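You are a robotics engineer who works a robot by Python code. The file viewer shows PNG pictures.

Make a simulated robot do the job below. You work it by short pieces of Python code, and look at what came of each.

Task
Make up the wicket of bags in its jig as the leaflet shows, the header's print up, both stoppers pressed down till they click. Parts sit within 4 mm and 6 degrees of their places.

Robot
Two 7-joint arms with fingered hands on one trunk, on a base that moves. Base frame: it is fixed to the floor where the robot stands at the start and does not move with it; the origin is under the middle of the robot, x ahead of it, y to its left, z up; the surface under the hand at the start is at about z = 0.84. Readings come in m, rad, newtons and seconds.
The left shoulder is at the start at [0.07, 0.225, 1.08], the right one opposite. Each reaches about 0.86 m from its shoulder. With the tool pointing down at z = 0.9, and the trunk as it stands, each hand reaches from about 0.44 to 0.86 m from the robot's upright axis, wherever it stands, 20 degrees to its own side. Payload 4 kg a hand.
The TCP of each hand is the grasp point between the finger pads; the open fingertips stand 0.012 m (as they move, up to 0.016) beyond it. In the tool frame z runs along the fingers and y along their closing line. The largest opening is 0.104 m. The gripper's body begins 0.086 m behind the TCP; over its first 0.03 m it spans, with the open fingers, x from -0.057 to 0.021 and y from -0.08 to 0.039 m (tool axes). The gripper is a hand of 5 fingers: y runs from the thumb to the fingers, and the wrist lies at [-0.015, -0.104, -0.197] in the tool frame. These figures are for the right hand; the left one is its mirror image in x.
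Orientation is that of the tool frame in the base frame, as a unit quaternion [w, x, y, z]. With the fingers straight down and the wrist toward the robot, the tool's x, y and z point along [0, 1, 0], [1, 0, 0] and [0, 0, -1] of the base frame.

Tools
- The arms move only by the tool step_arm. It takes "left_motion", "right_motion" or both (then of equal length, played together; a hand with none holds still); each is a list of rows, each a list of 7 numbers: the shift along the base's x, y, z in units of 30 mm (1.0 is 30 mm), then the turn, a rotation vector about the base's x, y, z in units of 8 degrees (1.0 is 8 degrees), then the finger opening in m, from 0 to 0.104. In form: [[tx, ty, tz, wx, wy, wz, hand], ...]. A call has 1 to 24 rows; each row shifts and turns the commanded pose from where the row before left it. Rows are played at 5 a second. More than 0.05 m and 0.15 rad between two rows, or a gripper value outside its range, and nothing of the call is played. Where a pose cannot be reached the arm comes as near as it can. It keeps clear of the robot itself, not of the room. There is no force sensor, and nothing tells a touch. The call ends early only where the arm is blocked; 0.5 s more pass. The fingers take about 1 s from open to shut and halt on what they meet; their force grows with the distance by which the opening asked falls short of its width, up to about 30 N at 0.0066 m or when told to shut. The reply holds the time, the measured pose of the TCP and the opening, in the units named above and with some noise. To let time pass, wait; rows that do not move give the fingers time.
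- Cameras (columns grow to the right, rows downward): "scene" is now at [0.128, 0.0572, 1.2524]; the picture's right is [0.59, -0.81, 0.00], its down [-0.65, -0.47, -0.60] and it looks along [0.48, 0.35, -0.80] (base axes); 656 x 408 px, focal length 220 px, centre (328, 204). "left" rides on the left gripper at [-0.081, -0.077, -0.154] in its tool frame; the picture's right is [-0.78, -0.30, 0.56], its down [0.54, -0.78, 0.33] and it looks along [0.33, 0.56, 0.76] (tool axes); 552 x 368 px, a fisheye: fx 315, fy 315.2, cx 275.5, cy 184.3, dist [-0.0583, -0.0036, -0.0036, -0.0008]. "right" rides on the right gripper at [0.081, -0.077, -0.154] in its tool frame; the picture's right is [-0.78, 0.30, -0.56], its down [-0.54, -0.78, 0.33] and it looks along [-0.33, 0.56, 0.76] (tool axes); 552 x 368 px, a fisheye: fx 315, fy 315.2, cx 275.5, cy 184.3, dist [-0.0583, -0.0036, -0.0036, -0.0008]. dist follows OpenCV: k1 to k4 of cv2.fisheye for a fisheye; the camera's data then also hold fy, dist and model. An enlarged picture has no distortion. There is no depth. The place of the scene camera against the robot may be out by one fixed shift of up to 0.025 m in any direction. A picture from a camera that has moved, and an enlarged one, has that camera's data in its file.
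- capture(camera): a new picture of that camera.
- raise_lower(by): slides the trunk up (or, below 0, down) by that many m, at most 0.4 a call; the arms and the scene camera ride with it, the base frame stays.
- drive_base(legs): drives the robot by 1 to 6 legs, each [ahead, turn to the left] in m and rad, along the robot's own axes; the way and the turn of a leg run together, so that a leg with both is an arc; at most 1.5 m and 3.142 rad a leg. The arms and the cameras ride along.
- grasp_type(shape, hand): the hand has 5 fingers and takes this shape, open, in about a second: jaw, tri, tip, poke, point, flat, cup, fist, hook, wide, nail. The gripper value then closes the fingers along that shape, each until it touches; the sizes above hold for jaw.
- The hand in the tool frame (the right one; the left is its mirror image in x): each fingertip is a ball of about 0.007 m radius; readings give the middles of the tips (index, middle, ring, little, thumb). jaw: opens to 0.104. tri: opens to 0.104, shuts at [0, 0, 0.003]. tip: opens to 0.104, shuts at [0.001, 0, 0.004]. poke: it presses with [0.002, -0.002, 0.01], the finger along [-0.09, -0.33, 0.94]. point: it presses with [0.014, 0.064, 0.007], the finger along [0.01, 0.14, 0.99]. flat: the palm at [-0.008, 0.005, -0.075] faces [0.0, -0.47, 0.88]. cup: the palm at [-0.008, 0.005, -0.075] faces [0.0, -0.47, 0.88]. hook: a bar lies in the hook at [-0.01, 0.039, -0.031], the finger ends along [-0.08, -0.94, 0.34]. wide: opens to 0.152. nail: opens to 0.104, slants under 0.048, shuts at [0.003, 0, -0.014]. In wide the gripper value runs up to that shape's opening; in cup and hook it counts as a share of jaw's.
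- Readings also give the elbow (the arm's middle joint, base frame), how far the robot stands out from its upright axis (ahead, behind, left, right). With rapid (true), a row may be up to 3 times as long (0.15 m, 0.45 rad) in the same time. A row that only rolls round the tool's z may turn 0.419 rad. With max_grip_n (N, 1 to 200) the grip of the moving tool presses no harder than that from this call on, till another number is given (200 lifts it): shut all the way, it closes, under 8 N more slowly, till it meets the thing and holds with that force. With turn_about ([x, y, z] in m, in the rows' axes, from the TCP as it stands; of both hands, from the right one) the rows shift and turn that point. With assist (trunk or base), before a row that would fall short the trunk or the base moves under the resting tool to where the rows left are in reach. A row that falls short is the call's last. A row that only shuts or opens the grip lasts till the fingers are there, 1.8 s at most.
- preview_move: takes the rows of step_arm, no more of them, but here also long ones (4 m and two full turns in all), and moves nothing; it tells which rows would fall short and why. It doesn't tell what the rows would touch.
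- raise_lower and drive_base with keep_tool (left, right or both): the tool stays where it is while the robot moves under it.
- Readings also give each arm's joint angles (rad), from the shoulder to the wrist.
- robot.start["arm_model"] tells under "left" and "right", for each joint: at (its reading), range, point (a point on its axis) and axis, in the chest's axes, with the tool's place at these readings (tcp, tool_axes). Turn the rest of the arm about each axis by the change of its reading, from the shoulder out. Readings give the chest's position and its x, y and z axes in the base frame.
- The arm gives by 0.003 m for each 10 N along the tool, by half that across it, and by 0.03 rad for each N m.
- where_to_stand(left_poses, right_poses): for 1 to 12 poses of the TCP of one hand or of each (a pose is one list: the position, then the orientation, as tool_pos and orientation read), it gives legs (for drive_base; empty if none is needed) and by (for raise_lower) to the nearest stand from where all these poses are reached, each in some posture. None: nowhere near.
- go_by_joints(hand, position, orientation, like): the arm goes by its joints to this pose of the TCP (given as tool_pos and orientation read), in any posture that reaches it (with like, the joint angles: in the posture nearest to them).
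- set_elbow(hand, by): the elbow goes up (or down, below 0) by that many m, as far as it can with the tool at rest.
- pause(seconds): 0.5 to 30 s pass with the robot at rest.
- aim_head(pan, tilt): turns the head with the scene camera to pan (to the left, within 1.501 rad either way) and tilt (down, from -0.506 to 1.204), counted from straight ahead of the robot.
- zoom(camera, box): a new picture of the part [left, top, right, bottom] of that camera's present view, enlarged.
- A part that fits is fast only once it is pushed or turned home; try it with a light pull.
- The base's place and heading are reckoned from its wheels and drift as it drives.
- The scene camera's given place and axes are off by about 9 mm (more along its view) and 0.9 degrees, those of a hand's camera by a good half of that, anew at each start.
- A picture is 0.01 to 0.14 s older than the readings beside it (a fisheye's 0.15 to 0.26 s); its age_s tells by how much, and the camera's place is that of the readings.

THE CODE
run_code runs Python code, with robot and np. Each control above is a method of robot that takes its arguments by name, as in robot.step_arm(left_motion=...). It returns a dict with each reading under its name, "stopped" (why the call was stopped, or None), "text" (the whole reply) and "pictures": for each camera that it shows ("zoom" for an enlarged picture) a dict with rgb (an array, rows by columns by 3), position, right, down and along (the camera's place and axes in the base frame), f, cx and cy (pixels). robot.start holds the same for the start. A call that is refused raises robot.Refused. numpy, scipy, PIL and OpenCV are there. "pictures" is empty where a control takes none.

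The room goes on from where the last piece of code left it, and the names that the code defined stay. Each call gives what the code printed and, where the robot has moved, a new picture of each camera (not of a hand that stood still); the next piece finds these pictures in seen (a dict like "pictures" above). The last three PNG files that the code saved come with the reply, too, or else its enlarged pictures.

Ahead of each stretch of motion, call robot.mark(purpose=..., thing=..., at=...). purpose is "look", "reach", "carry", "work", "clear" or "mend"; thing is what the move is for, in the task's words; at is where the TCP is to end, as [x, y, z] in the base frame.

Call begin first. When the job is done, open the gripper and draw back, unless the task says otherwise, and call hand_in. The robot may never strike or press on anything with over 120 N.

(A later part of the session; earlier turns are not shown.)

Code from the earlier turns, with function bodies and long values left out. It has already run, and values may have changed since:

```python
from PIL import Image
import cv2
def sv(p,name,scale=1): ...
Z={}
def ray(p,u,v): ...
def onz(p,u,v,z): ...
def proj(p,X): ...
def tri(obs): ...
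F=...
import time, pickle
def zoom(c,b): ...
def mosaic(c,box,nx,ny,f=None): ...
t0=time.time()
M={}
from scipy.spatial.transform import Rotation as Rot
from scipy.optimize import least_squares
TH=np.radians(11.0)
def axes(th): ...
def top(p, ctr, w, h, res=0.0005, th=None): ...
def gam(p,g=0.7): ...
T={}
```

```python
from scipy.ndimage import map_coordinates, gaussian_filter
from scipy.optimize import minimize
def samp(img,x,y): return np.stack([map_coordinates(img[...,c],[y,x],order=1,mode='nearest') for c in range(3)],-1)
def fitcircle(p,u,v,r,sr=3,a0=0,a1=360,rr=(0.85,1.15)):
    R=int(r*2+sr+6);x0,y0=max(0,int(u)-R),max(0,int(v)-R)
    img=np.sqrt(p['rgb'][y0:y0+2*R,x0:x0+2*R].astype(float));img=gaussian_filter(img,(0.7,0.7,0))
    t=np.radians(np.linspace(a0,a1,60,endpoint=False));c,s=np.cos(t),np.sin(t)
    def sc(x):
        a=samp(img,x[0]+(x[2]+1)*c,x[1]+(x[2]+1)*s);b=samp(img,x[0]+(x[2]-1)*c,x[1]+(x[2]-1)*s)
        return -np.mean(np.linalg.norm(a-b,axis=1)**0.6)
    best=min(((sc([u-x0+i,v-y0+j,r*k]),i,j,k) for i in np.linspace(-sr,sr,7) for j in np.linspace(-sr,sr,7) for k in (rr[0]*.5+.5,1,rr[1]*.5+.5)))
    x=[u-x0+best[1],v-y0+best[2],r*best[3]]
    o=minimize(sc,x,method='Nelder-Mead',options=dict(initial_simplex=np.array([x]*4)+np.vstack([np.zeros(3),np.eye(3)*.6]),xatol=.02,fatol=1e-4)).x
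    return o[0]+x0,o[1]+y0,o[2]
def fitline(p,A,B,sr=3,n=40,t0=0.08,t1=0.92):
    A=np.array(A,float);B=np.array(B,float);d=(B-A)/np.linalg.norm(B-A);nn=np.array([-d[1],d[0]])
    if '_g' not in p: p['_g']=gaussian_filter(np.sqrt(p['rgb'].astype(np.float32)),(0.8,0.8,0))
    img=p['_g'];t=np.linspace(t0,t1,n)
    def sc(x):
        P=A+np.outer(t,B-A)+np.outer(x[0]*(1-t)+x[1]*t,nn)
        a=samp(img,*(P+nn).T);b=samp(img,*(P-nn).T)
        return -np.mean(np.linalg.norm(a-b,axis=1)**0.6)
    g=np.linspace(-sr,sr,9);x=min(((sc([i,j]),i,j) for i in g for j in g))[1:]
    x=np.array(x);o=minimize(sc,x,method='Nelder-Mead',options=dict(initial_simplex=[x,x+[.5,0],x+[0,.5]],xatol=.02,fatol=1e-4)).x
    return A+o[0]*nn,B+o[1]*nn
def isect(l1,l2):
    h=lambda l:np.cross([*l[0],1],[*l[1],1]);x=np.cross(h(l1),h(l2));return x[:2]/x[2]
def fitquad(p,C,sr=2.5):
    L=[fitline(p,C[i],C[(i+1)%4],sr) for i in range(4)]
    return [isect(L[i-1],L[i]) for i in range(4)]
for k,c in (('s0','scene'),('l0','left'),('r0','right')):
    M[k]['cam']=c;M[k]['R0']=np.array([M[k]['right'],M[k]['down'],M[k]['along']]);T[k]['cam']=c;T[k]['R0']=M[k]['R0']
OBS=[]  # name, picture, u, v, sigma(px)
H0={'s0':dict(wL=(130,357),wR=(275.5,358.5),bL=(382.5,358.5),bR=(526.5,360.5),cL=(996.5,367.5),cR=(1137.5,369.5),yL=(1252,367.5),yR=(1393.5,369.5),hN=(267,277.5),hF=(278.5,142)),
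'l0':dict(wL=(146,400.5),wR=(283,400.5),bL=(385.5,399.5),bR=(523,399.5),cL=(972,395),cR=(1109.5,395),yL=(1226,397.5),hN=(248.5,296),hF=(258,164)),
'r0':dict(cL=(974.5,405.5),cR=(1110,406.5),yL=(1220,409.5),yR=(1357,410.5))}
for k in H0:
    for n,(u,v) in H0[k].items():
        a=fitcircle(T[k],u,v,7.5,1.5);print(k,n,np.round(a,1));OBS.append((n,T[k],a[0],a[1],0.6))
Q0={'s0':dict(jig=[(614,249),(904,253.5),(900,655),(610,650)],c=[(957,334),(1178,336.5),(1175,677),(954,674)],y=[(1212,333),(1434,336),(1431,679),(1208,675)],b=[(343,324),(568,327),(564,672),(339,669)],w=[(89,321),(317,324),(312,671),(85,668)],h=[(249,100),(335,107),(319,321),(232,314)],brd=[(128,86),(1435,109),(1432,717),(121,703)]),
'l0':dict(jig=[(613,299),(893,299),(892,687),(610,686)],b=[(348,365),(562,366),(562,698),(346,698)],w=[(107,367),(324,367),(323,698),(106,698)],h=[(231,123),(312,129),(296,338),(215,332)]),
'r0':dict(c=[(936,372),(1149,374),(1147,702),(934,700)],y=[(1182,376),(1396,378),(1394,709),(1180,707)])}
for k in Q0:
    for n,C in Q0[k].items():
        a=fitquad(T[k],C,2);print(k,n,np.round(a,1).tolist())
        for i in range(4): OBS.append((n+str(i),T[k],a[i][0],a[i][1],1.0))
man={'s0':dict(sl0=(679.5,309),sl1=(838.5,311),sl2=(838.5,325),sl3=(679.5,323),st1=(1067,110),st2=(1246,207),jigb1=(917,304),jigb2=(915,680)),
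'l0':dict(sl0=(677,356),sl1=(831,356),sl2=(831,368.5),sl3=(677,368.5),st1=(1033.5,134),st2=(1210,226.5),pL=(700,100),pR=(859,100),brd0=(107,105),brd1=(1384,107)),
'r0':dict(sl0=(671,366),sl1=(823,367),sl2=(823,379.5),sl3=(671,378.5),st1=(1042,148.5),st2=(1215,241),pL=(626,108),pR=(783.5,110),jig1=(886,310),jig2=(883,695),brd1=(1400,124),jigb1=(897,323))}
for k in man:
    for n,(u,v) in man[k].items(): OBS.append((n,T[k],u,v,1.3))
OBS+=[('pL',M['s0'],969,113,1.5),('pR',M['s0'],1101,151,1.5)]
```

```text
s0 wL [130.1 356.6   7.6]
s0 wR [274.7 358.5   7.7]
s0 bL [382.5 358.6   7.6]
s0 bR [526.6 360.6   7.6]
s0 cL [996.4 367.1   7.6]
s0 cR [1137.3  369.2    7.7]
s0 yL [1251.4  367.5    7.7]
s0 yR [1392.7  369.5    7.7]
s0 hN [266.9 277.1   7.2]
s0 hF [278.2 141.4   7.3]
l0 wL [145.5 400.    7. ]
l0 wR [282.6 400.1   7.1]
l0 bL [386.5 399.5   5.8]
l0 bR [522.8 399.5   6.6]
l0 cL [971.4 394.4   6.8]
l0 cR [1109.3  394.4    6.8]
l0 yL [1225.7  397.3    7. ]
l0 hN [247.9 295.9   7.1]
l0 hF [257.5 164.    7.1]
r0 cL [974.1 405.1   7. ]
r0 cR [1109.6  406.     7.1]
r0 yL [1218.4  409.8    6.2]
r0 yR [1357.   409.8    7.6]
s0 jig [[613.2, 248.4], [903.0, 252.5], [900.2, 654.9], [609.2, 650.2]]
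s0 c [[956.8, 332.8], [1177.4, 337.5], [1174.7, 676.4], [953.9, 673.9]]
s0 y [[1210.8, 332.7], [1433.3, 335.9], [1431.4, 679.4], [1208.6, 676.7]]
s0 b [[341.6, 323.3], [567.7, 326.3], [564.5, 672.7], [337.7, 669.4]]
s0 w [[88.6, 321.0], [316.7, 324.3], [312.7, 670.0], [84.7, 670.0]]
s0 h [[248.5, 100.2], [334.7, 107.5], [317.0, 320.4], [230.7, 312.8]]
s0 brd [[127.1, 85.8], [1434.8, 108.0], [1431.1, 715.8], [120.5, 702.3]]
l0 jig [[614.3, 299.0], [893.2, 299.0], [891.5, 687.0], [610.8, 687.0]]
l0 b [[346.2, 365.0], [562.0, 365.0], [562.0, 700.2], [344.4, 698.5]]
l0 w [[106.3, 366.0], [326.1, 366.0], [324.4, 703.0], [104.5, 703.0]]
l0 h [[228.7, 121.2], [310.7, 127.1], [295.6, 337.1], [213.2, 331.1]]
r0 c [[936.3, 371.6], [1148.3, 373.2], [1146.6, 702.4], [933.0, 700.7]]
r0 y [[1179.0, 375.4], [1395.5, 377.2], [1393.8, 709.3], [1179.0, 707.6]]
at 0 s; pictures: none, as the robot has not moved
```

```python
CAL={c:np.zeros(6) for c in('scene','left','right')}
PRI={'scene':[0.016]*3+[0.010]*3,'left':[0.003,0.003,0.004]+[0.0055]*3,'right':[0.003,0.003,0.004]+[0.0055]*3}
def corr(p,cal=None):
    c=(CAL if cal is None else cal)[p['cam']];R0=p['R0']
    Rw=Rot.from_rotvec(R0.T@c[3:]).as_matrix()
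    q={k:v for k,v in p.items()}
    q['position']=p['position']+R0.T@c[:3]
    for k in('right','down','along'): q[k]=Rw@p[k]
    return q
LEVEL=[['bL','bR','b0','b1','b2','b3'],['wL','wR','w0','w1','w2','w3'],['yL','yR','y0','y1','y2','y3'],['cL','cR','c0','c1','c2','c3'],
 ['hN','hF','h0','h1','h2','h3'],['jig0','jig1','jig2','jig3','sl0','sl1','sl2','sl3'],['brd0','brd1','brd2','brd3','jigb1','jigb2'],['st1','st2'],['pL','pR'],['bL','wR','yL','wL','yR','bR']]
PT={}
def bundle(OBS,extra=None,verbose=True,posesig=(0.0004,0.001)):
    names=sorted({o[0] for o in OBS});ix={n:i for i,n in enumerate(names)}
    X0=[]
    for n in names:
        ob=[o for o in OBS if o[0]==n]
        if n in PT: X0.append(PT[n])
        elif len({tuple(np.round(o[1]['position'],2)) for o in ob})>1: X0.append(tri([(corr(o[1]),o[2],o[3]) for o in ob])[0])
        else: X0.append(onz(corr(ob[0][1]),ob[0][2],ob[0][3],0.87))
    cams=list(CAL)
    keys=[];pid=[]
    for o in OBS:
        k=(o[1]['cam'],)+tuple(np.round(o[1]['position'],4))
        if k not in keys: keys.append(k)
        pid.append(keys.index(k))
    pid=np.array(pid);nv=len(keys)
    ci=np.array([cams.index(o[1]['cam']) for o in OBS]);pi=np.array([ix[o[0]] for o in OBS])
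    R0=np.array([o[1]['R0'] for o in OBS]);P0=np.array([o[1]['position'] for o in OBS]);RR=np.array([[o[1]['right'],o[1]['down'],o[1]['along']] for o in OBS])
    xy=np.array([[(o[2]-o[1]['cx'])/o[1]['f'],(o[3]-o[1]['cy'])/o[1]['f']] for o in OBS]);w=np.array([o[1]['f']/o[4] for o in OBS])
    def res(x,full=False):
        C=x[:18].reshape(3,6);V=x[18:18+6*nv].reshape(nv,6);X=x[18+6*nv:].reshape(-1,3)
        c=C[ci]+V[pid]
        pos=P0+np.einsum('nji,nj->ni',R0,c[:,:3]);rv=np.einsum('nji,nj->ni',R0,c[:,3:])
        d=Rot.from_rotvec(-rv).apply(X[pi]-pos);d=np.einsum('nij,nj->ni',RR,d)
        r=(d[:,:2]/d[:,2:]-xy)*w[:,None]
        if full: return r
        nr=np.linalg.norm(r,axis=1,keepdims=True)+1e-9;r=r*np.sqrt(8*(np.sqrt(1+nr**2/4)-1))/nr
        out=[r.ravel(),(C/np.array([PRI[c] for c in cams])).ravel(),(V/np.array([posesig[0]]*3+[posesig[1]]*3)).ravel()]
        for g in LEVEL:
            z=np.array([X[ix[n],2] for n in g if n in ix])
            if len(z)>1: out.append((z-z.mean())/0.0002)
        out.append((X-np.array(X0)).ravel()/0.3)
        if extra: out.append(np.atleast_1d(extra({n:X[ix[n]] for n in names},dict(zip(cams,C)))))
        return np.concatenate(out)
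    x0=np.concatenate([np.array([CAL[c] for c in cams]).ravel(),np.zeros(6*nv),np.array(X0).ravel()])
    s=least_squares(res,x0,x_scale=0.001)
    for i,c in enumerate(cams): CAL[c]=s.x[6*i:6*i+6]
    X=s.x[18+6*nv:].reshape(-1,3)
    for n in names: PT[n]=X[ix[n]]
    cov=np.linalg.inv(s.jac.T@s.jac);sd=np.sqrt(np.diag(cov))
    r=res(s.x,True)
    if verbose:
        print('rms',np.sqrt((r**2).mean()))
        for i,c in enumerate(cams): print(c,CAL[c],'sd',sd[6*i:6*i+6])
        for o,e in zip(OBS,r):
            if np.linalg.norm(e)>3: print('  bad',o[0],o[1]['cam'],np.round(e*o[4],1))
    return {n:sd[18+6*nv+3*ix[n]:][:3] for n in names},dict(zip(keys,s.x[18:18+6*nv].reshape(nv,6)))
SD,VV=bundle(OBS)
for n in PT: print(n,PT[n],np.round(SD[n]*1000,1))
D=lambda a,b:round(1000*np.linalg.norm(PT[a]-PT[b]),1)
for s in 'cbyw': print(s,'holes',D(s+'L',s+'R'),'w',D(s+'0',s+'1'),D(s+'2',s+'3'),'len',D(s+'1',s+'2'),D(s+'0',s+'3'))
print('pins',D('pL','pR'),'slot',D('sl0','sl1'),D('sl1','sl2'),'hdr',D('hN','hF'),D('h0','h1'),D('h1','h2'),'gaps',D('w1','b0'),D('c1','y0'))
```

```text
rms 0.46245177974846247
scene [-0.018   0.0093  0.0092 -0.0009  0.0064 -0.007 ] sd [0.0027 0.0053 0.0031 0.0019 0.0028 0.0031]
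left [ 0.0017  0.0007  0.0005 -0.0011  0.0005  0.0034] sd [0.0027 0.0026 0.0029 0.0031 0.0031 0.0031]
right [ 0.0012 -0.0019 -0.0015  0.0027  0.0026 -0.0006] sd [0.0027 0.0024 0.003  0.0037 0.0036 0.0035]
b0 [0.3759 0.496  0.8748] [2.9 4.7 8.3]
b1 [0.3961 0.3902 0.8748] [3.  3.3 8.3]
b2 [0.232  0.3589 0.8748] [3.  3.  8.3]
b3 [0.2123 0.4654 0.8748] [3.3 4.3 8.3]
bL [0.3629 0.4732 0.8749] [2.8 4.4 8.3]
bR [0.3757 0.4061 0.8748] [2.8 3.5 8.3]
brd0 [0.488  0.65   0.8535] [4.3 7.3 8.7]
brd1 [ 0.6122 -0.0043  0.8535] [5.9 5.2 8.7]
brd2 [ 0.3039 -0.0625  0.8535] [2.9 6.  8.7]
brd3 [0.18   0.5917 0.8535] [3.8 6.4 8.7]
c0 [0.4342 0.2076 0.8705] [3.3 2.6 8.3]
c1 [0.4539 0.1016 0.8705] [3.6 3.6 8.3]
c2 [0.2899 0.0706 0.8705] [2.8 4.  8.3]
c3 [0.2699 0.1769 0.8705] [2.8 2.8 8.3]
cL [0.4213 0.1855 0.8706] [3.2 2.7 8.3]
cR [0.4341 0.1177 0.8706] [3.3 3.4 8.3]
h0 [0.4902 0.5843 0.8569] [4.2 6.2 8.6]
h1 [0.4953 0.5417 0.8569] [4.2 5.5 8.6]
h2 [0.3874 0.5291 0.857 ] [3.1 5.3 8.6]
h3 [0.3825 0.5718 0.857 ] [3.1 6.  8.6]
hF [0.472  0.5655 0.857 ] [3.9 5.9 8.6]
hN [0.4038 0.5576 0.857 ] [3.2 5.7 8.6]
jig0 [0.4323 0.3712 0.8803] [3.3 3.1 8.2]
jig1 [0.458  0.2364 0.8802] [3.5 2.4 8.2]
jig2 [0.27   0.2009 0.8802] [2.8 2.6 8.2]
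jig3 [0.2445 0.3364 0.8802] [2.9 2.8 8.2]
jigb1 [0.4587 0.2364 0.8536] [3.6 2.5 8.7]
jigb2 [0.27   0.2006 0.8535] [2.8 2.7 8.7]
pL [0.5116 0.3518 0.9318] [4.2 2.9 7.3]
pR [0.5242 0.284  0.9318] [4.3 2.5 7.3]
sl0 [0.4103 0.3353 0.8802] [3.1 2.8 8.2]
sl1 [0.4245 0.2612 0.8802] [3.2 2.4 8.2]
sl2 [0.4182 0.26   0.8802] [3.1 2.4 8.2]
sl3 [0.4041 0.3341 0.8802] [3.  2.7 8.2]
st1 [0.558  0.1774 0.8657] [4.9 2.9 8.4]
st2 [0.5286 0.0809 0.8658] [4.5 3.9 8.4]
w0 [0.3527 0.6134 0.875 ] [3.  6.6 8.3]
w1 [0.3731 0.5065 0.875 ] [2.9 4.9 8.3]
w2 [0.209  0.4757 0.8751] [3.3 4.5 8.3]
w3 [0.188  0.5825 0.875 ] [3.7 6.1 8.3]
wL [0.3399 0.591  0.8749] [2.9 6.2 8.3]
wR [0.3527 0.5237 0.8749] [2.8 5.2 8.3]
y0 [0.4552 0.086  0.8748] [3.6 3.8 8.3]
y1 [ 0.4753 -0.0208  0.8749] [3.9 5.4 8.3]
y2 [ 0.311  -0.0518  0.8748] [2.8 5.8 8.3]
y3 [0.291  0.0545 0.8748] [2.8 4.2 8.3]
yL [0.4424 0.0633 0.8749] [3.4 4.1 8.3]
yR [ 0.4554 -0.0046  0.8748] [3.6 5.1 8.3]
c holes 69.0 w 107.9 108.2 len 166.9 167.1
b holes 68.3 w 107.7 108.3 len 167.1 166.4
y holes 69.1 w 108.7 108.2 len 167.2 167.1
w holes 68.5 w 108.9 108.9 len 167.0 167.7
pins 69.0 slot 75.5 6.3 hdr 68.7 42.9 108.6 gaps 10.8 16.2
at 0 s; pictures: none, as the robot has not moved
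```

```python
def q2R(q): return Rot.from_quat([q[1],q[2],q[3],q[0]]).as_matrix()
def R2q(R):
    q=Rot.from_matrix(R).as_quat();return [float(q[3]),float(q[0]),float(q[1]),float(q[2])]
st=robot.start
for h,sg in(('right',1),('left',-1)):
    p=zoom(h,[130,60,480,368])
    R=q2R(st[h+'_orientation']);t=np.array(st[h+'_tool_pos'])
    im=cv2.resize(gam(p)['rgb'],None,fx=2,fy=2,interpolation=cv2.INTER_CUBIC)
    def P(x): return tuple(int(v) for v in np.round(2*proj(p,t+R@np.array(x))+.5))
    for f in st[h+'_fingertips']:
        d=np.linalg.norm(t+R@np.array(f)-p['position']);cv2.circle(im,P(f),int(2*p['f']*0.007/d),(0,255,0),1)
    C=[(sg*-0.093,-.055,0),(sg*-0.093,.055,0),(sg*0.077,.055,0),(sg*0.077,-.055,0)]
    for i in range(4): cv2.line(im,P(C[i]),P(C[(i+1)%4]),(255,255,0),1)
    for y in(-.035,.035): cv2.circle(im,P((sg*-0.076,y,0)),8,(0,255,255),2)
    cv2.drawMarker(im,P((0,0,0)),(255,0,255))
    Image.fromarray(im).save('v_'+h+'.png')
```

```text
at 0 s; pictures: v_right.png, v_left.png
```

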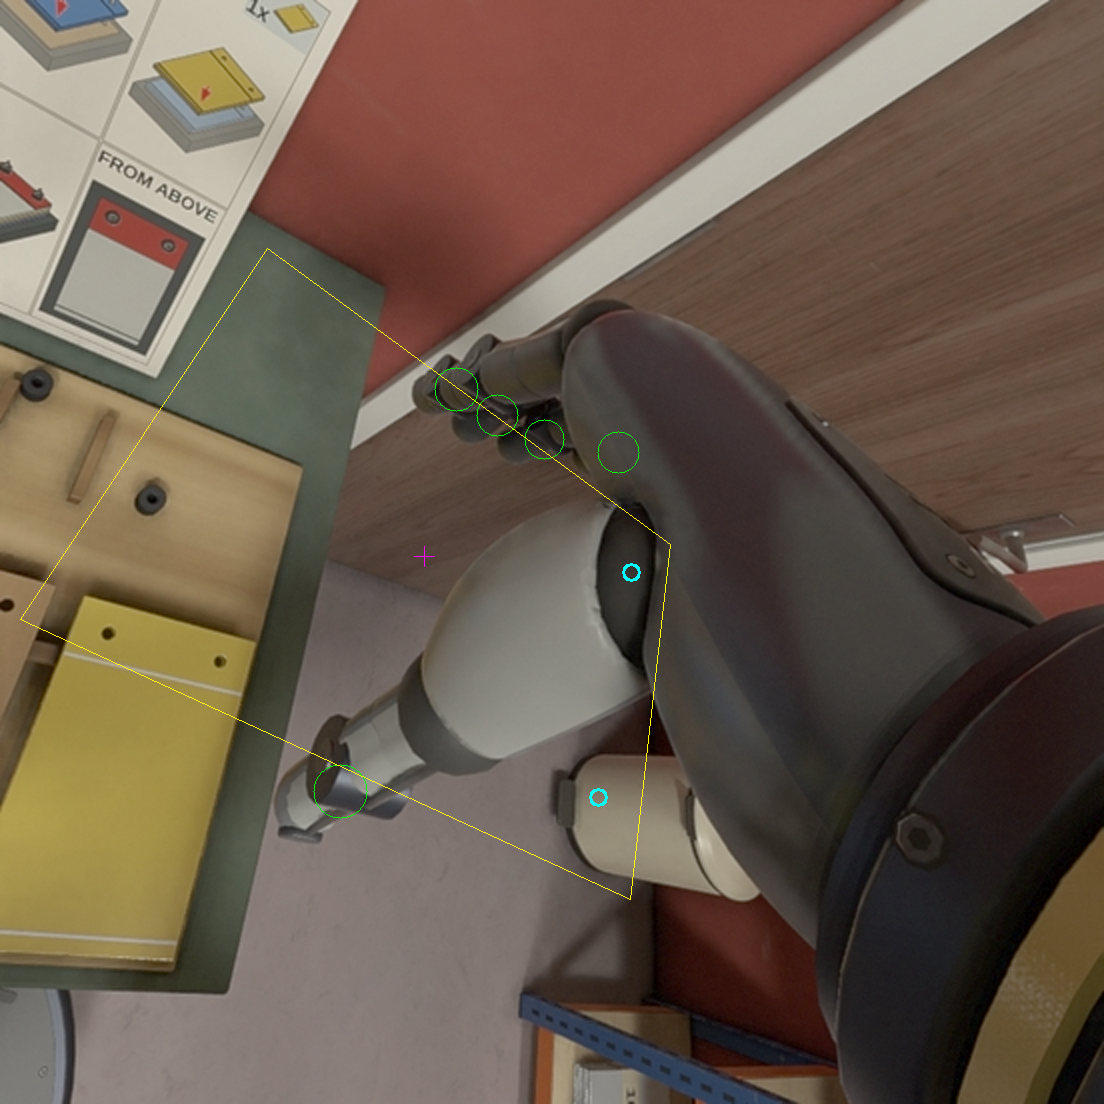

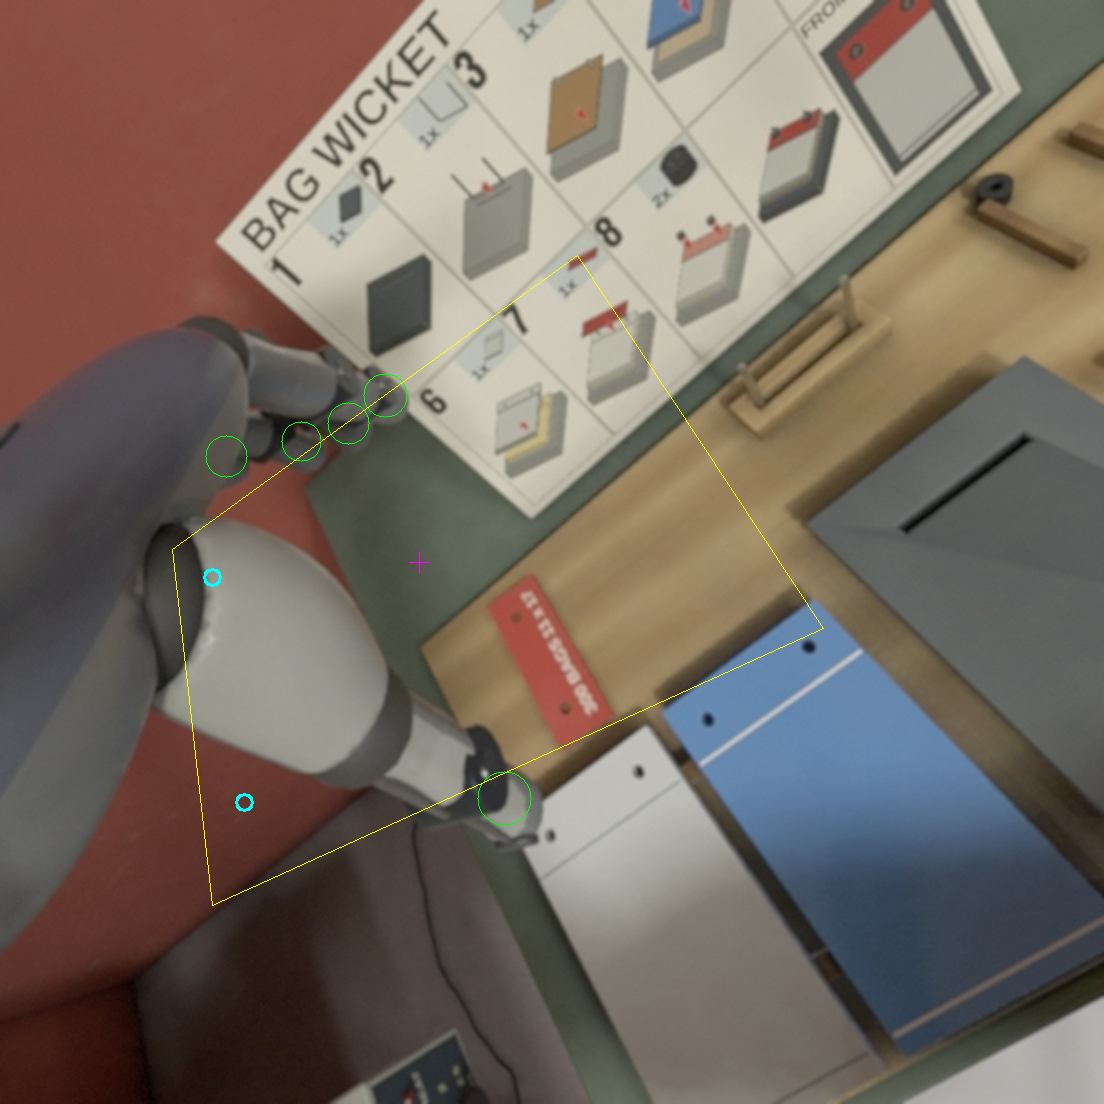

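```python
TH=np.radians(10.75);A_,L_=axes(TH);UP=np.array([0,0,1.])
def Rdown(yaw):
    # tool z down, tool y pointing at heading yaw (rad)
    y=np.array([np.cos(yaw),np.sin(yaw),0]);z=-UP;return np.column_stack([np.cross(y,z),y,z])
def pose(p,R): return [float(x) for x in p]+R2q(R)
d2r=np.radians
RR_=Rdown(TH+d2r(90));RL_=Rdown(TH-d2r(90))
rp={'wick':([.518,.318,.905],RR_),'slot':([.414,.298,.95],RR_),'card':([.355,.138,.862],RR_),'jig':([.343,.284,.95],RR_),'jigl':([.343,.284,.88],RR_),'yel':([.375,.016,.864],RR_),
 'st1':([.558,.177,.853],Rdown(TH)),'st2':([.529,.081,.853],Rdown(TH)),'p1':([.42,.263,.91],Rdown(TH)),'p2':([.408,.332,.91],Rdown(TH))}
lp={'blue':([.296,.427,.864],RL_),'white':([.273,.543,.864],RL_),'jig':([.343,.284,.95],RL_),'jigl':([.343,.284,.88],RL_),'hdr':([.439,.557,.85],Rdown(TH+d2r(86))),'hdrp':([.41,.297,.92],Rdown(TH))}
r=robot.where_to_stand(left_poses=[pose(*v) for v in lp.values()],right_poses=[pose(*v) for v in rp.values()]);print(r['text'])
for h,dd in(('right',rp),('left',lp)):
    for k,v in dd.items():
        r=robot.where_to_stand(**{h+'_poses':[pose(*v)]});print(h,k,r['text'].replace('\n',' | ')[:200])
```

```text
legs: [[0.0, -1.571], [-0.15, 0.0], [0.0, 1.833]]
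by: 0.0
right wick legs: [[0.0, 0.464], [0.1677, 0.0], [0.0, -0.464]] | by: 0.0
right slot legs: [[0.0, 0.785], [0.1061, 0.0], [0.0, -0.785]] | by: 0.0
right card legs: [] | by: 0.0
right jig legs: [] | by: 0.0
right jigl legs: [] | by: 0.0
right yel legs: [] | by: 0.0
right st1 legs: [[0.075, 0.0]] | by: 0.0
right st2 legs: [] | by: 0.0
right p1 legs: [[0.0, -1.571], [-0.075, 0.0], [0.0, 1.571]] | by: 0.0
right p2 legs: [[0.0, -1.571], [-0.15, 0.0], [0.0, 1.571]] | by: 0.0
left blue legs: [] | by: 0.0
left white legs: [] | by: 0.0
left jig legs: [] | by: 0.0
left jigl legs: [] | by: 0.0
left hdr legs: [] | by: 0.0
left hdrp legs: [] | by: 0.0
at 0 s; pictures: scene
```

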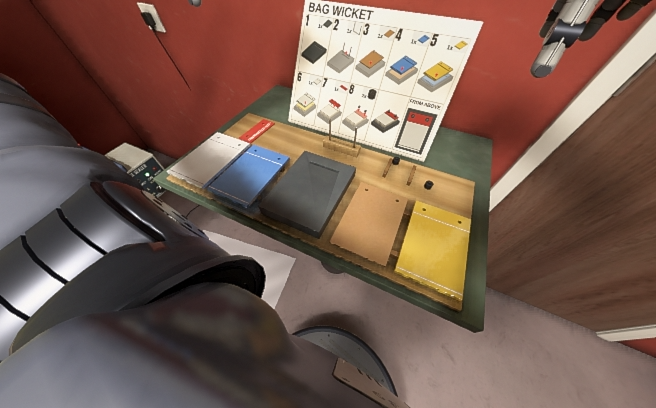

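```python
AM=st['arm_model']
def rotm(ax,a):
    K=np.array([[0,-ax[2],ax[1]],[ax[2],0,-ax[0]],[-ax[1],ax[0],0]]);return np.eye(3)+np.sin(a)*K+(1-np.cos(a))*K@K
for h in AM:
    m=AM[h];m['P']=np.array(m['point']);m['X']=np.array(m['axis']);m['X']/=np.linalg.norm(m['X'],axis=1)[:,None];m['rg']=np.array(m['range'])
def fk(h,q):
    m=AM[h];R=np.eye(3);t=np.zeros(3);P=[];X=[]
    for i in range(7):
        P.append(R@m['P'][i]+t);X.append(R@m['X'][i])
        Ri=rotm(m['X'][i],q[i]-m['at'][i]);t=t+R@(m['P'][i]-Ri@m['P'][i]);R=R@Ri
    return R@np.array(m['tcp'])+t,R@np.array(m['tool_axes']).T,np.array(P),np.array(X)
def ik(h,p,R,q0,it=60):
    m=AM[h];q=np.array(q0,float);lo,hi=m['rg'].T;mid=(lo+hi)/2;hw=(hi-lo)/2
    for k in range(it):
        t,Rt,P,X=fk(h,q);e=np.r_[p-t,0.3*Rot.from_matrix(R@Rt.T).as_rotvec()]
        J=np.vstack([np.cross(X,t-P).T,0.3*X.T]);Ji=J.T@np.linalg.inv(J@J.T+1e-4*np.eye(6))
        u=(q-mid)/hw;g=-u**5/hw
        dq=Ji@e+(np.eye(7)-Ji@J)@g*(0.6 if k<it-8 else 0)
        dq*=min(1,0.4/np.abs(dq).max());q=np.clip(q+dq,lo,hi)
    t,Rt,P,X=fk(h,q);err=np.linalg.norm(np.r_[p-t,0.3*Rot.from_matrix(R@Rt.T).as_rotvec()])
    return q,err,np.minimum(q-lo,hi-q).min(),P
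seeds={'right':[[0.8,0.6,-0.6,1.4,0,0,0],[0.8,0.8,-0.6,1.6,1.5,-1.,1.0]],'left':[[0.8,0.6,0.6,1.4,0,0,0],AM['left']['at']]}
def evalstand(x,y,hd,z,sets,verbose=False):
    Rb=rotm(UP,hd);o=np.array([x,y,1.0794+z]);out=[]
    for h,dd in sets:
        for k,(p,R) in dd.items():
            best=max((ik(h,Rb.T@(np.array(p)-o),Rb.T@R,s,40) for s in seeds[h]+[AM[h]['at']]),key=lambda r:(r[1]<0.002)*10+r[2]-r[1]*10)
            out.append(f"{h[0]}{k}:{best[2]:.2f}" if best[1]<0.002 else f"{h[0]}{k}:X{best[1]*1000:.0f}")
            if verbose: print(h,k,np.round(best[0],2),'elbow',Rb@best[3][3]+o,'wr',Rb@best[3][5]+o)
    return ' '.join(out)
S=[('right',rp),('left',lp)]
for s in [(0,0,0,0),(0,0,0,.15),(0,0,.35,.1),(0,0,.55,.1),(0,0,.55,.2),(0,.15,.26,0),(0,.15,.26,.15),(-.04,.21,.19,.15),(-.04,.21,.19,.25)]:
    print(s,evalstand(*s,S))
```

```text
(0, 0, 0, 0) rwick:X106 rslot:0.07 rcard:0.60 rjig:0.15 rjigl:0.16 ryel:0.47 rst1:0.27 rst2:0.57 rp1:0.00 rp2:X139 lblue:0.31 lwhite:0.13 ljig:0.30 ljigl:0.27 lhdr:0.27 lhdrp:0.04
(0, 0, 0, 0.15) rwick:X232 rslot:0.08 rcard:0.60 rjig:0.16 rjigl:0.15 ryel:0.61 rst1:0.23 rst2:0.55 rp1:0.01 rp2:X151 lblue:0.53 lwhite:0.42 ljig:0.31 ljigl:0.40 lhdr:0.26 lhdrp:0.11
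(0, 0, 0.35, 0.1) rwick:0.45 rslot:0.57 rcard:0.42 rjig:0.58 rjigl:0.58 ryel:0.25 rst1:0.60 rst2:0.55 rp1:0.38 rp2:0.18 lblue:0.60 lwhite:0.46 ljig:0.21 ljigl:0.58 lhdr:0.34 lhdrp:0.32
(0, 0, 0.55, 0.1) rwick:0.78 rslot:0.79 rcard:0.26 rjig:0.57 rjigl:0.62 ryel:0.11 rst1:0.54 rst2:0.39 rp1:0.42 rp2:0.41 lblue:0.57 lwhite:X40 ljig:X8 ljigl:X67 lhdr:0.31 lhdrp:0.43
(0, 0, 0.55, 0.2) rwick:0.73 rslot:0.83 rcard:0.44 rjig:0.66 rjigl:0.77 ryel:0.31 rst1:0.66 rst2:0.58 rp1:0.38 rp2:0.40 lblue:0.64 lwhite:0.49 ljig:X98 ljigl:0.75 lhdr:0.35 lhdrp:0.56
(0, 0.15, 0.26, 0) rwick:0.79 rslot:0.64 rcard:0.14 rjig:0.40 rjigl:0.38 ryel:0.17 rst1:0.54 rst2:0.29 rp1:0.37 rp2:0.48 lblue:0.28 lwhite:0.47 ljig:0.14 ljigl:0.09 lhdr:0.01 lhdrp:0.10
(0, 0.15, 0.26, 0.15) rwick:0.77 rslot:0.65 rcard:0.31 rjig:0.41 rjigl:0.50 ryel:0.33 rst1:0.69 rst2:0.46 rp1:0.40 rp2:0.40 lblue:0.44 lwhite:0.61 ljig:X9 ljigl:0.45 lhdr:0.17 lhdrp:0.18
(-0.04, 0.21, 0.19, 0.15) rwick:0.77 rslot:0.73 rcard:0.45 rjig:0.46 rjigl:0.54 ryel:0.54 rst1:0.80 rst2:0.60 rp1:0.43 rp2:0.46 lblue:0.44 lwhite:0.54 ljig:X66 ljigl:X138 lhdr:0.12 lhdrp:0.17
(-0.04, 0.21, 0.19, 0.25) rwick:0.69 rslot:0.86 rcard:0.67 rjig:0.59 rjigl:0.74 ryel:0.76 rst1:0.98 rst2:0.83 rp1:0.56 rp2:0.52 lblue:0.66 lwhite:0.76 ljig:0.59 ljigl:0.74 lhdr:0.30 lhdrp:0.47
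at 0 s; pictures: none, as the robot has not moved
```

```python
sv(gam(st['pictures']['left'],0.6),'a.png',2);sv(gam(st['pictures']['scene'],0.6),'b.png',2)
rng=np.random.default_rng(0)
for h in seeds:
    sg=1 if h=='left' else -1
    seeds[h]=[[0.5,0.6,sg*0.6,1.4,0,0,0],[0.3,1.2,sg*0.6,1.7,sg*-1.5,-1.,sg*-1.0],[0.3,1.2,sg*0.6,1.7,sg*1.5,-1.,sg*1.0],[0.3,1.0,sg*0.2,1.7,sg*1.5,-1.,sg*-1.0]]
for s in [(0,0,.35,.15),(0,0,.45,.2)]:
    print(s,evalstand(*s,S,True))
```

```text
right wick [ 1.24  0.02 -1.37  0.93  1.56 -0.98 -0.65] elbow [ 0.4325 -0.0676  1.1246] wr [0.5522 0.2182 1.1022]
right slot [ 1.26  0.16 -1.42  1.48  1.34 -1.   -0.14] elbow [ 0.4495 -0.112   1.1316] wr [0.4482 0.1982 1.1472]
right card [ 0.98  0.61 -1.47  2.02  1.05 -0.91 -0.03] elbow [ 0.4232 -0.2702  1.0748] wr [0.3892 0.0382 1.0592]
right jig [ 1.25  0.18 -1.48  1.72  1.19 -1.01  0.13] elbow [ 0.4495 -0.1173  1.1279] wr [0.3772 0.1842 1.1472]
right jigl [ 1.1   0.17 -1.51  1.64  1.08 -0.94  0.06] elbow [ 0.4316 -0.1216  1.0826] wr [0.3772 0.1842 1.0772]
right yel [ 0.89  1.01 -1.4   2.18  1.24 -0.82 -0.32] elbow [ 0.3776 -0.3886  1.112 ] wr [ 0.4092 -0.0838  1.0612]
right st1 [ 1.15  0.31 -1.56  1.52  0.52 -1.36  1.52] elbow [ 0.4458 -0.1637  1.0992] wr [0.4583 0.1427 1.0502]
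right st2 [ 1.09  0.6  -1.56  1.88  0.46 -1.41  1.57] elbow [ 0.4374 -0.2601  1.098 ] wr [0.4293 0.0467 1.0502]
right p1 [ 1.39 -0.02 -1.77  1.63  0.76 -1.59  1.9 ] elbow [ 0.4379 -0.0526  1.166 ] wr [0.3203 0.2287 1.1072]
right p2 [ 1.25 -0.21 -1.61  1.34  0.62 -1.63  1.72] elbow [0.3951 0.0002 1.1275] wr [0.3083 0.2977 1.1072]
left blue [ 0.53  1.08 -0.73  1.68  1.78 -1.35 -1.41] elbow [-0.0178  0.5365  1.0937] wr [0.2912 0.5323 1.0612]
left white [ 0.62  1.14 -0.75  1.34  1.89 -1.5  -1.74] elbow [-0.0198  0.5455  1.116 ] wr [0.2682 0.6483 1.0612]
left jig [ 0.89  0.91 -0.97  1.96  1.69 -1.31 -0.87] elbow [0.0651 0.5307 1.1029] wr [0.3382 0.3893 1.1472]
left jigl [ 0.72  0.87 -0.95  1.87  1.58 -1.25 -0.98] elbow [0.0544 0.5154 1.067 ] wr [0.3382 0.3893 1.0772]
left hdr [ 0.58  0.01  0.15  1.32 -0.67 -1.62  1.07] elbow [0.1733 0.3081 0.9653] wr [0.4364 0.4516 1.0472]
left hdrp [ 0.76  0.77 -1.02  2.15  0.53 -1.43  0.97] elbow [0.0824 0.5007 1.0564] wr [0.3047 0.2922 1.1172]
(0, 0, 0.35, 0.15) rwick:0.42 rslot:0.56 rcard:0.49 rjig:0.58 rjigl:0.57 ryel:0.33 rst1:0.64 rst2:0.60 rp1:0.38 rp2:0.19 lblue:0.65 lwhite:0.51 ljig:0.56 ljigl:0.64 lhdr:0.39 lhdrp:0.36
right wick [ 1.15  0.16 -1.37  1.    1.51 -0.89 -0.63] elbow [ 0.4464 -0.0703  1.1477] wr [0.5522 0.2182 1.1022]
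right slot [ 1.16  0.29 -1.42  1.54  1.24 -0.94 -0.11] elbow [ 0.4601 -0.1121  1.1525] wr [0.4482 0.1982 1.1472]
right card [ 0.88  0.71 -1.5   2.    0.93 -0.79  0.  ] elbow [ 0.4305 -0.2651  1.112 ] wr [0.3892 0.0382 1.0592]
right jig [ 1.13  0.3  -1.48  1.77  1.06 -0.97  0.16] elbow [ 0.4575 -0.1158  1.1449] wr [0.3772 0.1842 1.1472]
right jigl [ 1.    0.28 -1.52  1.65  0.97 -0.86  0.09] elbow [ 0.4379 -0.1189  1.1071] wr [0.3772 0.1842 1.0772]
right yel [ 0.76  1.1  -1.44  2.14  1.12 -0.66 -0.31] elbow [ 0.3908 -0.3777  1.1599] wr [ 0.4092 -0.0838  1.0612]
right st1 [ 1.02  0.41 -1.51  1.53  0.41 -1.33  1.55] elbow [ 0.4484 -0.1605  1.1167] wr [0.4583 0.1427 1.0502]
right st2 [ 0.92  0.69 -1.5   1.86  0.33 -1.36  1.6 ] elbow [ 0.4372 -0.2562  1.1183] wr [0.4293 0.0467 1.0502]
right p1 [ 1.24  0.1  -1.75  1.65  0.61 -1.61  1.92] elbow [ 0.4463 -0.0486  1.1677] wr [0.3203 0.2288 1.1072]
right p2 [ 1.07 -0.1  -1.53  1.37  0.42 -1.65  1.7 ] elbow [ 0.3953 -0.      1.1224] wr [0.3083 0.2977 1.1072]
left blue [ 0.64  0.89 -0.89  1.51  1.7  -1.35 -1.5 ] elbow [-0.0149  0.5171  1.112 ] wr [0.2912 0.5323 1.0612]
left white [ 0.75  0.93 -0.91  1.15  1.81 -1.49 -1.83] elbow [-0.009   0.5292  1.1353] wr [0.2682 0.6483 1.0612]
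left jig [ 0.87  0.75 -1.06  1.82  1.61 -1.29 -0.97] elbow [0.0533 0.511  1.1243] wr [0.3382 0.3893 1.1472]
left jigl [ 0.73  0.7  -1.05  1.7   1.52 -1.23 -1.09] elbow [0.045  0.4915 1.0898] wr [0.3382 0.3893 1.0772]
left hdr [ 0.63  0.05 -0.12  1.08 -0.51 -1.53  1.29] elbow [0.1481 0.3378 1.025 ] wr [0.4364 0.4516 1.0472]
left hdrp [ 0.61  0.57 -0.96  2.    0.38 -1.37  0.8 ] elbow [0.0494 0.4567 1.0513] wr [0.3047 0.2922 1.1172]
(0, 0, 0.45, 0.2) rwick:0.56 rslot:0.69 rcard:0.52 rjig:0.70 rjigl:0.68 ryel:0.37 rst1:0.68 rst2:0.65 rp1:0.40 rp2:0.30 lblue:0.66 lwhite:0.52 ljig:0.70 ljigl:0.77 lhdr:0.45 lhdrp:0.52
at 0 s; pictures: a.png, b.png
```

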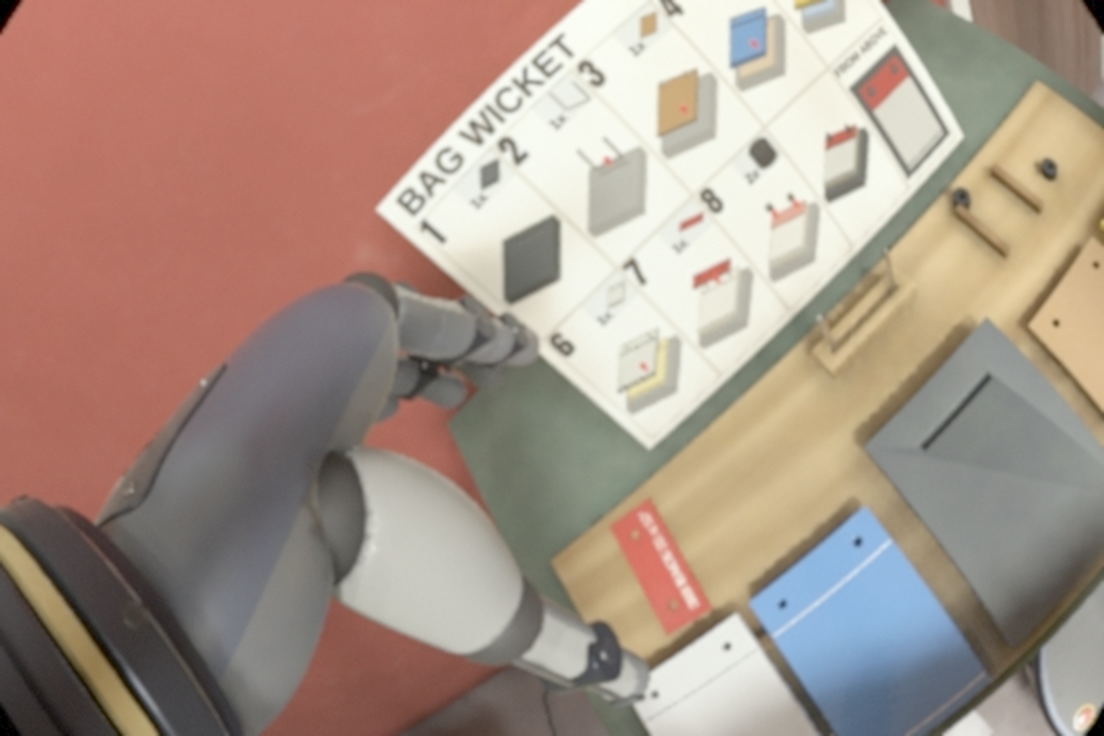

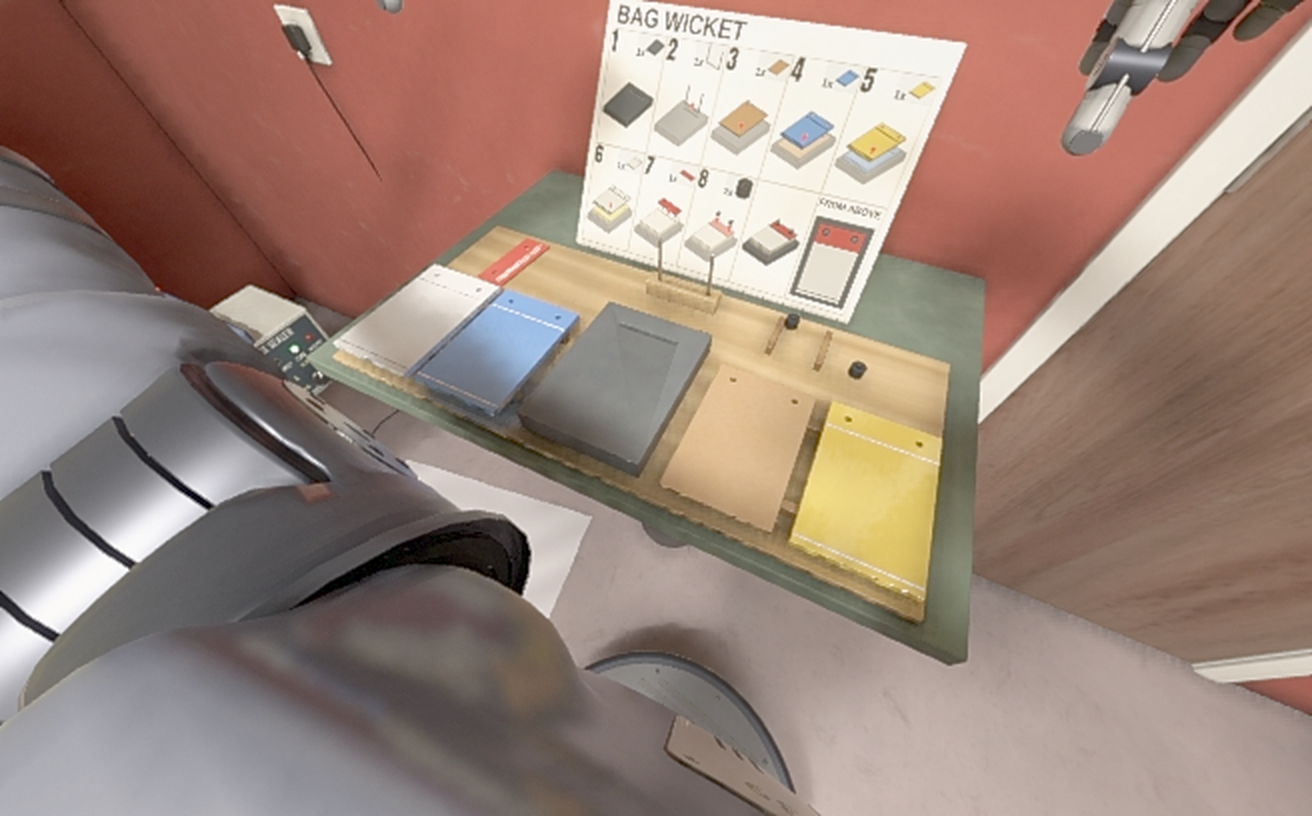

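```python
def show(r,keys=('tool_pos','orientation','gripper_width','joint angles','elbow')):
    print('stopped',r['stopped'],'t',r.get('clock'),'base',r.get('robot x, y, heading'),'chest',r.get('chest position'))
    for h in('left','right'):
        print(' ',h,*[r.get(h+'_'+k) for k in keys])
robot.mark(purpose='reach',thing='wicket',at=[0.44,0.04,1.167])
r=robot.raise_lower(by=0.2,keep_tool='both');show(r)
def grab(c,box,nx=1,ny=1,f=None):
    p=mosaic(c,box,nx,ny,f) if nx*ny>1 or f else dict(zoom(c,box))
    p['cam']=c;p['R0']=np.array([p['right'],p['down'],p['along']]);return p
def topv(p,*a,**k):
    q=top(p,*a,**k);q['cam']=p['cam'];q['R0']=p['R0'];return q
p=robot.capture(camera='scene')['pictures']['scene'];p['cam']='scene';p['R0']=np.array([p['right'],p['down'],p['along']])
uv=np.array([proj(corr(p),PT[n]) for n in('brd0','brd1','brd2','brd3','pL','pR','w3')]);print(uv)
M['s1']=grab('scene',[*(uv.min(0)-8),*(uv.max(0)+8)],3,3,f=1300)
T['s1']=topv(M['s1'],[0.42,0.29,0.875],0.76,0.44);sv(gam(T['s1']),'a.png')
```

```text
stopped None t 3.5 base [0.001, 0.0027, 0.0] chest [-0.0007, 0.0003, 1.2776]
  left [0.3982, 0.4628, 1.1637] [0.0, 0.707, 0.707, 0.0] 0.1037 [0.023, 1.075, 0.7, 2.122, 1.236, -1.787, 0.204] [0.0916, 0.5209, 1.1316]
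  right [0.439, 0.0405, 1.1654] [0.0, 0.707, 0.707, 0.001] 0.1036 [1.674, 0.215, -1.384, 2.025, 1.108, -1.841, 1.696] [0.397, -0.2785, 1.3152]
[[263.0581 160.416 ]
 [440.132  224.9897]
 [419.1379 328.5779]
 [203.1727 222.4219]
 [329.0444 176.3421]
 [349.1954 183.5464]
 [204.1236 218.4138]]
at 3 s; pictures: scene, a.png
```

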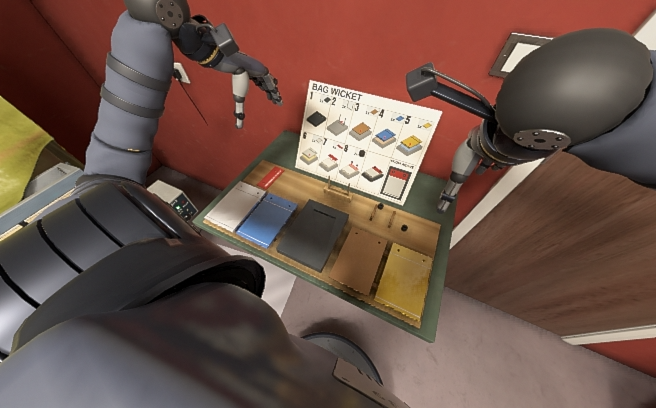

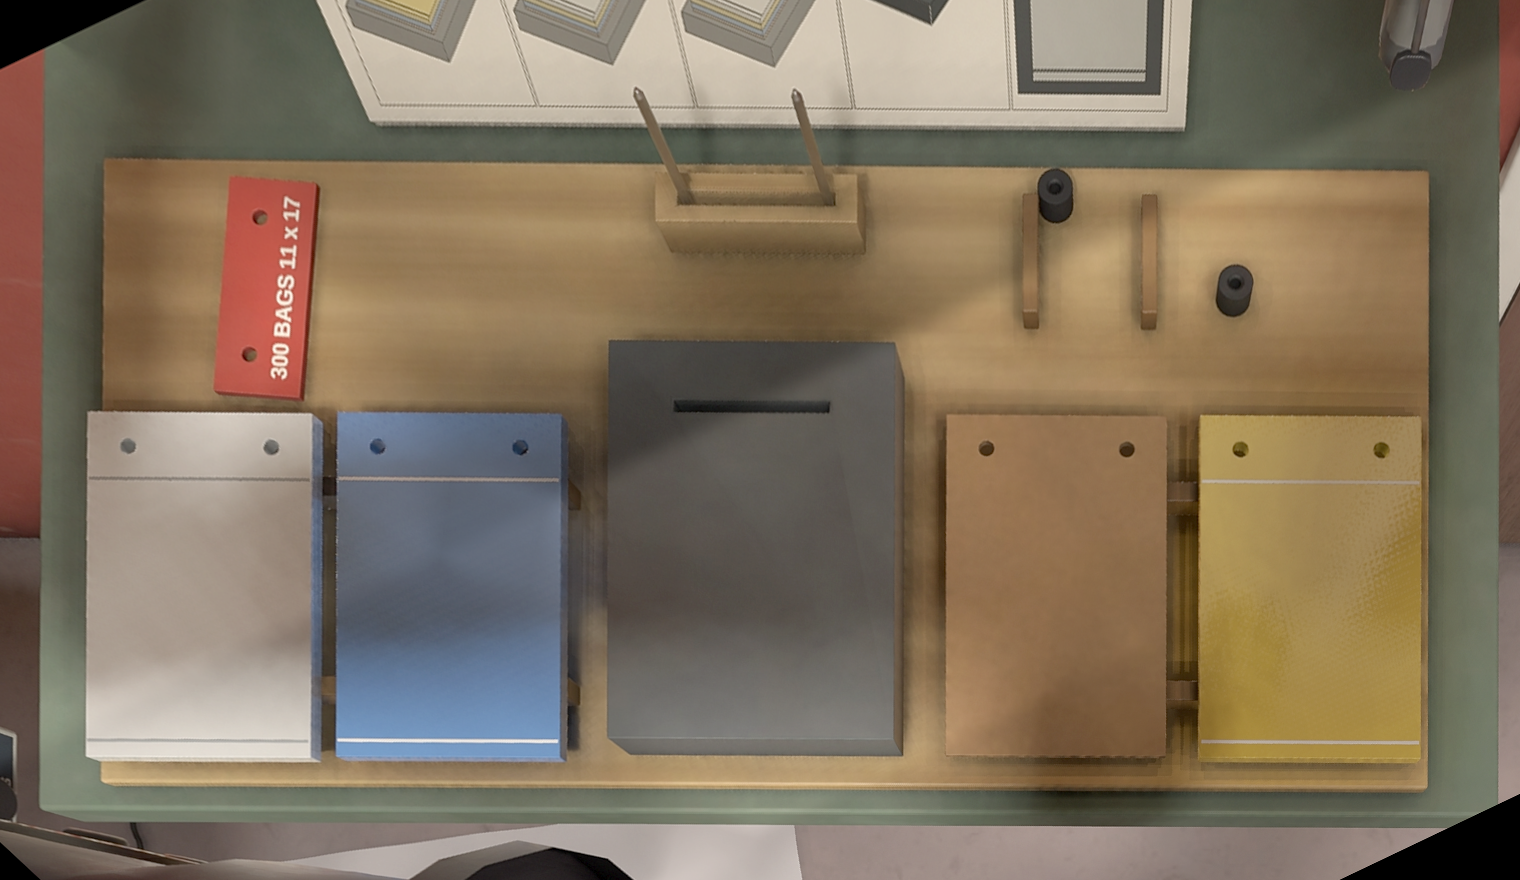

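```python
def mark_img(p,pts,name,g=0.7,scale=1):
    im=gam(p,g)['rgb'].copy()
    if scale!=1: im=cv2.resize(im,None,fx=scale,fy=scale,interpolation=cv2.INTER_CUBIC)
    for n,(u,v) in pts.items():
        u=(u+.5)*scale-.5;v=(v+.5)*scale-.5
        cv2.circle(im,(int(round(u*8)),int(round(v*8))),14,(0,255,0),1,cv2.LINE_AA,3);cv2.putText(im,n,(int(u)+5,int(v)-5),0,0.4,(0,255,255),1)
    Image.fromarray(im).save(name)
def auto(p,holes=(),quads=(),sr=3,shift=(0,0),sig=0.7,add=True):
    out={};c=corr(p)
    for n in holes:
        uv=proj(c,PT[n])+shift;rr=p['f']*0.0036/((PT[n]-c['position'])@c['along'])
        a=fitcircle(p,*uv,rr,sr);out[n]=a[:2]
        if add: OBS.append((n,p,a[0],a[1],sig))
    for n in quads:
        C=[proj(c,PT[n+str(i)])+shift for i in range(4)];a=fitquad(p,C,sr)
        for i in range(4):
            out[n+str(i)]=a[i]
            if add: OBS.append((n+str(i),p,a[i][0],a[i][1],sig*1.5))
    return out
print({n:np.round(proj(corr(T['s1']),PT[n])) for n in('wL','bR','cL','yR','hN','hF')})
for n,(u,v) in dict(wL=(127.5,446),wR=(271,447),bL=(377,446),bR=(520,447),cL=(986,448.5),cR=(1127,449.5),yL=(1240,449),yR=(1381.5,450),hN=(249,354),hF=(259.5,217)).items():
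    a=fitcircle(T['s1'],u,v,7.6,1.5);OBS.append((n,T['s1'],a[0],a[1],0.6))
for n,(u,v) in dict(st1=(1055,186),st2=(1235.5,282),pL=(637.5,90.5),pR=(796,92.5),sl0=(674,400),sl1=(830,401),sl2=(830,413.5),sl3=(674,412.5)).items(): OBS.append((n,T['s1'],u,v,1.3))
SD,VV=bundle(OBS)
o=auto(T['s1'],quads=['jig','c','y','b','w','h','brd'],sr=1.5)
SD,VV=bundle(OBS)
for n in ('brd0','cL','bL','hN','jig0','st1','st2','pL','pR'): print(n,PT[n],np.round(SD[n]*1000,1))
for s in 'cbyw': print(s,'holes',D(s+'L',s+'R'),'w',D(s+'0',s+'1'),D(s+'2',s+'3'),'len',D(s+'1',s+'2'),D(s+'0',s+'3'))
for h,nm in(('left','b.png'),('right','c.png')):
    R=q2R(r[h+'_orientation']);t=np.array(r[h+'_tool_pos']);tips=[t+R@np.array(f) for f in r[h+'_fingertips']]
    uv=np.array([proj(corr(p),x) for x in tips]);c=(uv.min(0)+uv.max(0))/2
    z=grab('scene',[c[0]-54,c[1]-40,c[0]+54,c[1]+28])
    im=cv2.resize(gam(z,.6)['rgb'],None,fx=2,fy=2,interpolation=cv2.INTER_CUBIC)
    for x in tips:
        u=2*proj(corr(z),x)+.5;cv2.circle(im,(int(u[0]),int(u[1])),int(2*z['f']*0.007/((x-z['position'])@z['along'])),(0,255,0),1)
    Image.fromarray(im).save(nm)
```

```text
{'wL': array([134., 450.]), 'bR': array([523., 451.]), 'cL': array([986., 452.]), 'yR': array([1379.,  454.]), 'hN': array([254., 358.]), 'hF': array([264., 222.])}
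rms 0.4600113527394027
scene [-0.0176  0.0142  0.008  -0.0006  0.0061 -0.007 ] sd [0.0027 0.0026 0.0028 0.0016 0.0026 0.003 ]
left [ 0.0004  0.0019  0.0011 -0.0011 -0.0004  0.0039] sd [0.0024 0.0023 0.0028 0.003  0.0028 0.0031]
right [ 0.0026 -0.0013 -0.0001  0.0025  0.0029 -0.0008] sd [0.0023 0.0024 0.0027 0.0037 0.0034 0.0035]
rms 0.4955856487949338
scene [-0.0176  0.0141  0.008  -0.001   0.0058 -0.0068] sd [0.0026 0.0025 0.0028 0.0016 0.0026 0.003 ]
left [ 0.0004  0.0018  0.0012 -0.0017 -0.0003  0.0041] sd [0.0023 0.0023 0.0027 0.0029 0.0027 0.003 ]
right [ 0.0025 -0.0013 -0.0001  0.0023  0.0026 -0.0007] sd [0.0023 0.0023 0.0027 0.0036 0.0032 0.0034]
brd0 [0.491  0.6579 0.8446] [3.1 3.  3.1]
cL [0.4229 0.1846 0.8623] [2.6 2.4 3. ]
bL [0.3635 0.4775 0.8667] [2.7 2.5 3. ]
hN [0.4051 0.5634 0.8485] [2.8 2.7 3.1]
jig0 [0.434  0.3735 0.8721] [2.7 2.4 3. ]
st1 [0.5619 0.1764 0.8573] [2.8 2.5 3.1]
st2 [0.532  0.0782 0.8573] [2.8 2.5 3.1]
pL [0.5148 0.3536 0.9248] [2.7 2.5 3. ]
pR [0.5277 0.2846 0.9247] [2.7 2.4 3. ]
c holes 70.1 w 109.7 110.1 len 170.0 170.1
b holes 69.7 w 109.7 110.2 len 169.9 169.6
y holes 70.2 w 110.6 110.0 len 170.0 170.0
w holes 69.8 w 110.7 110.4 len 169.8 170.5
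at 3 s; pictures: b.png, c.png
```

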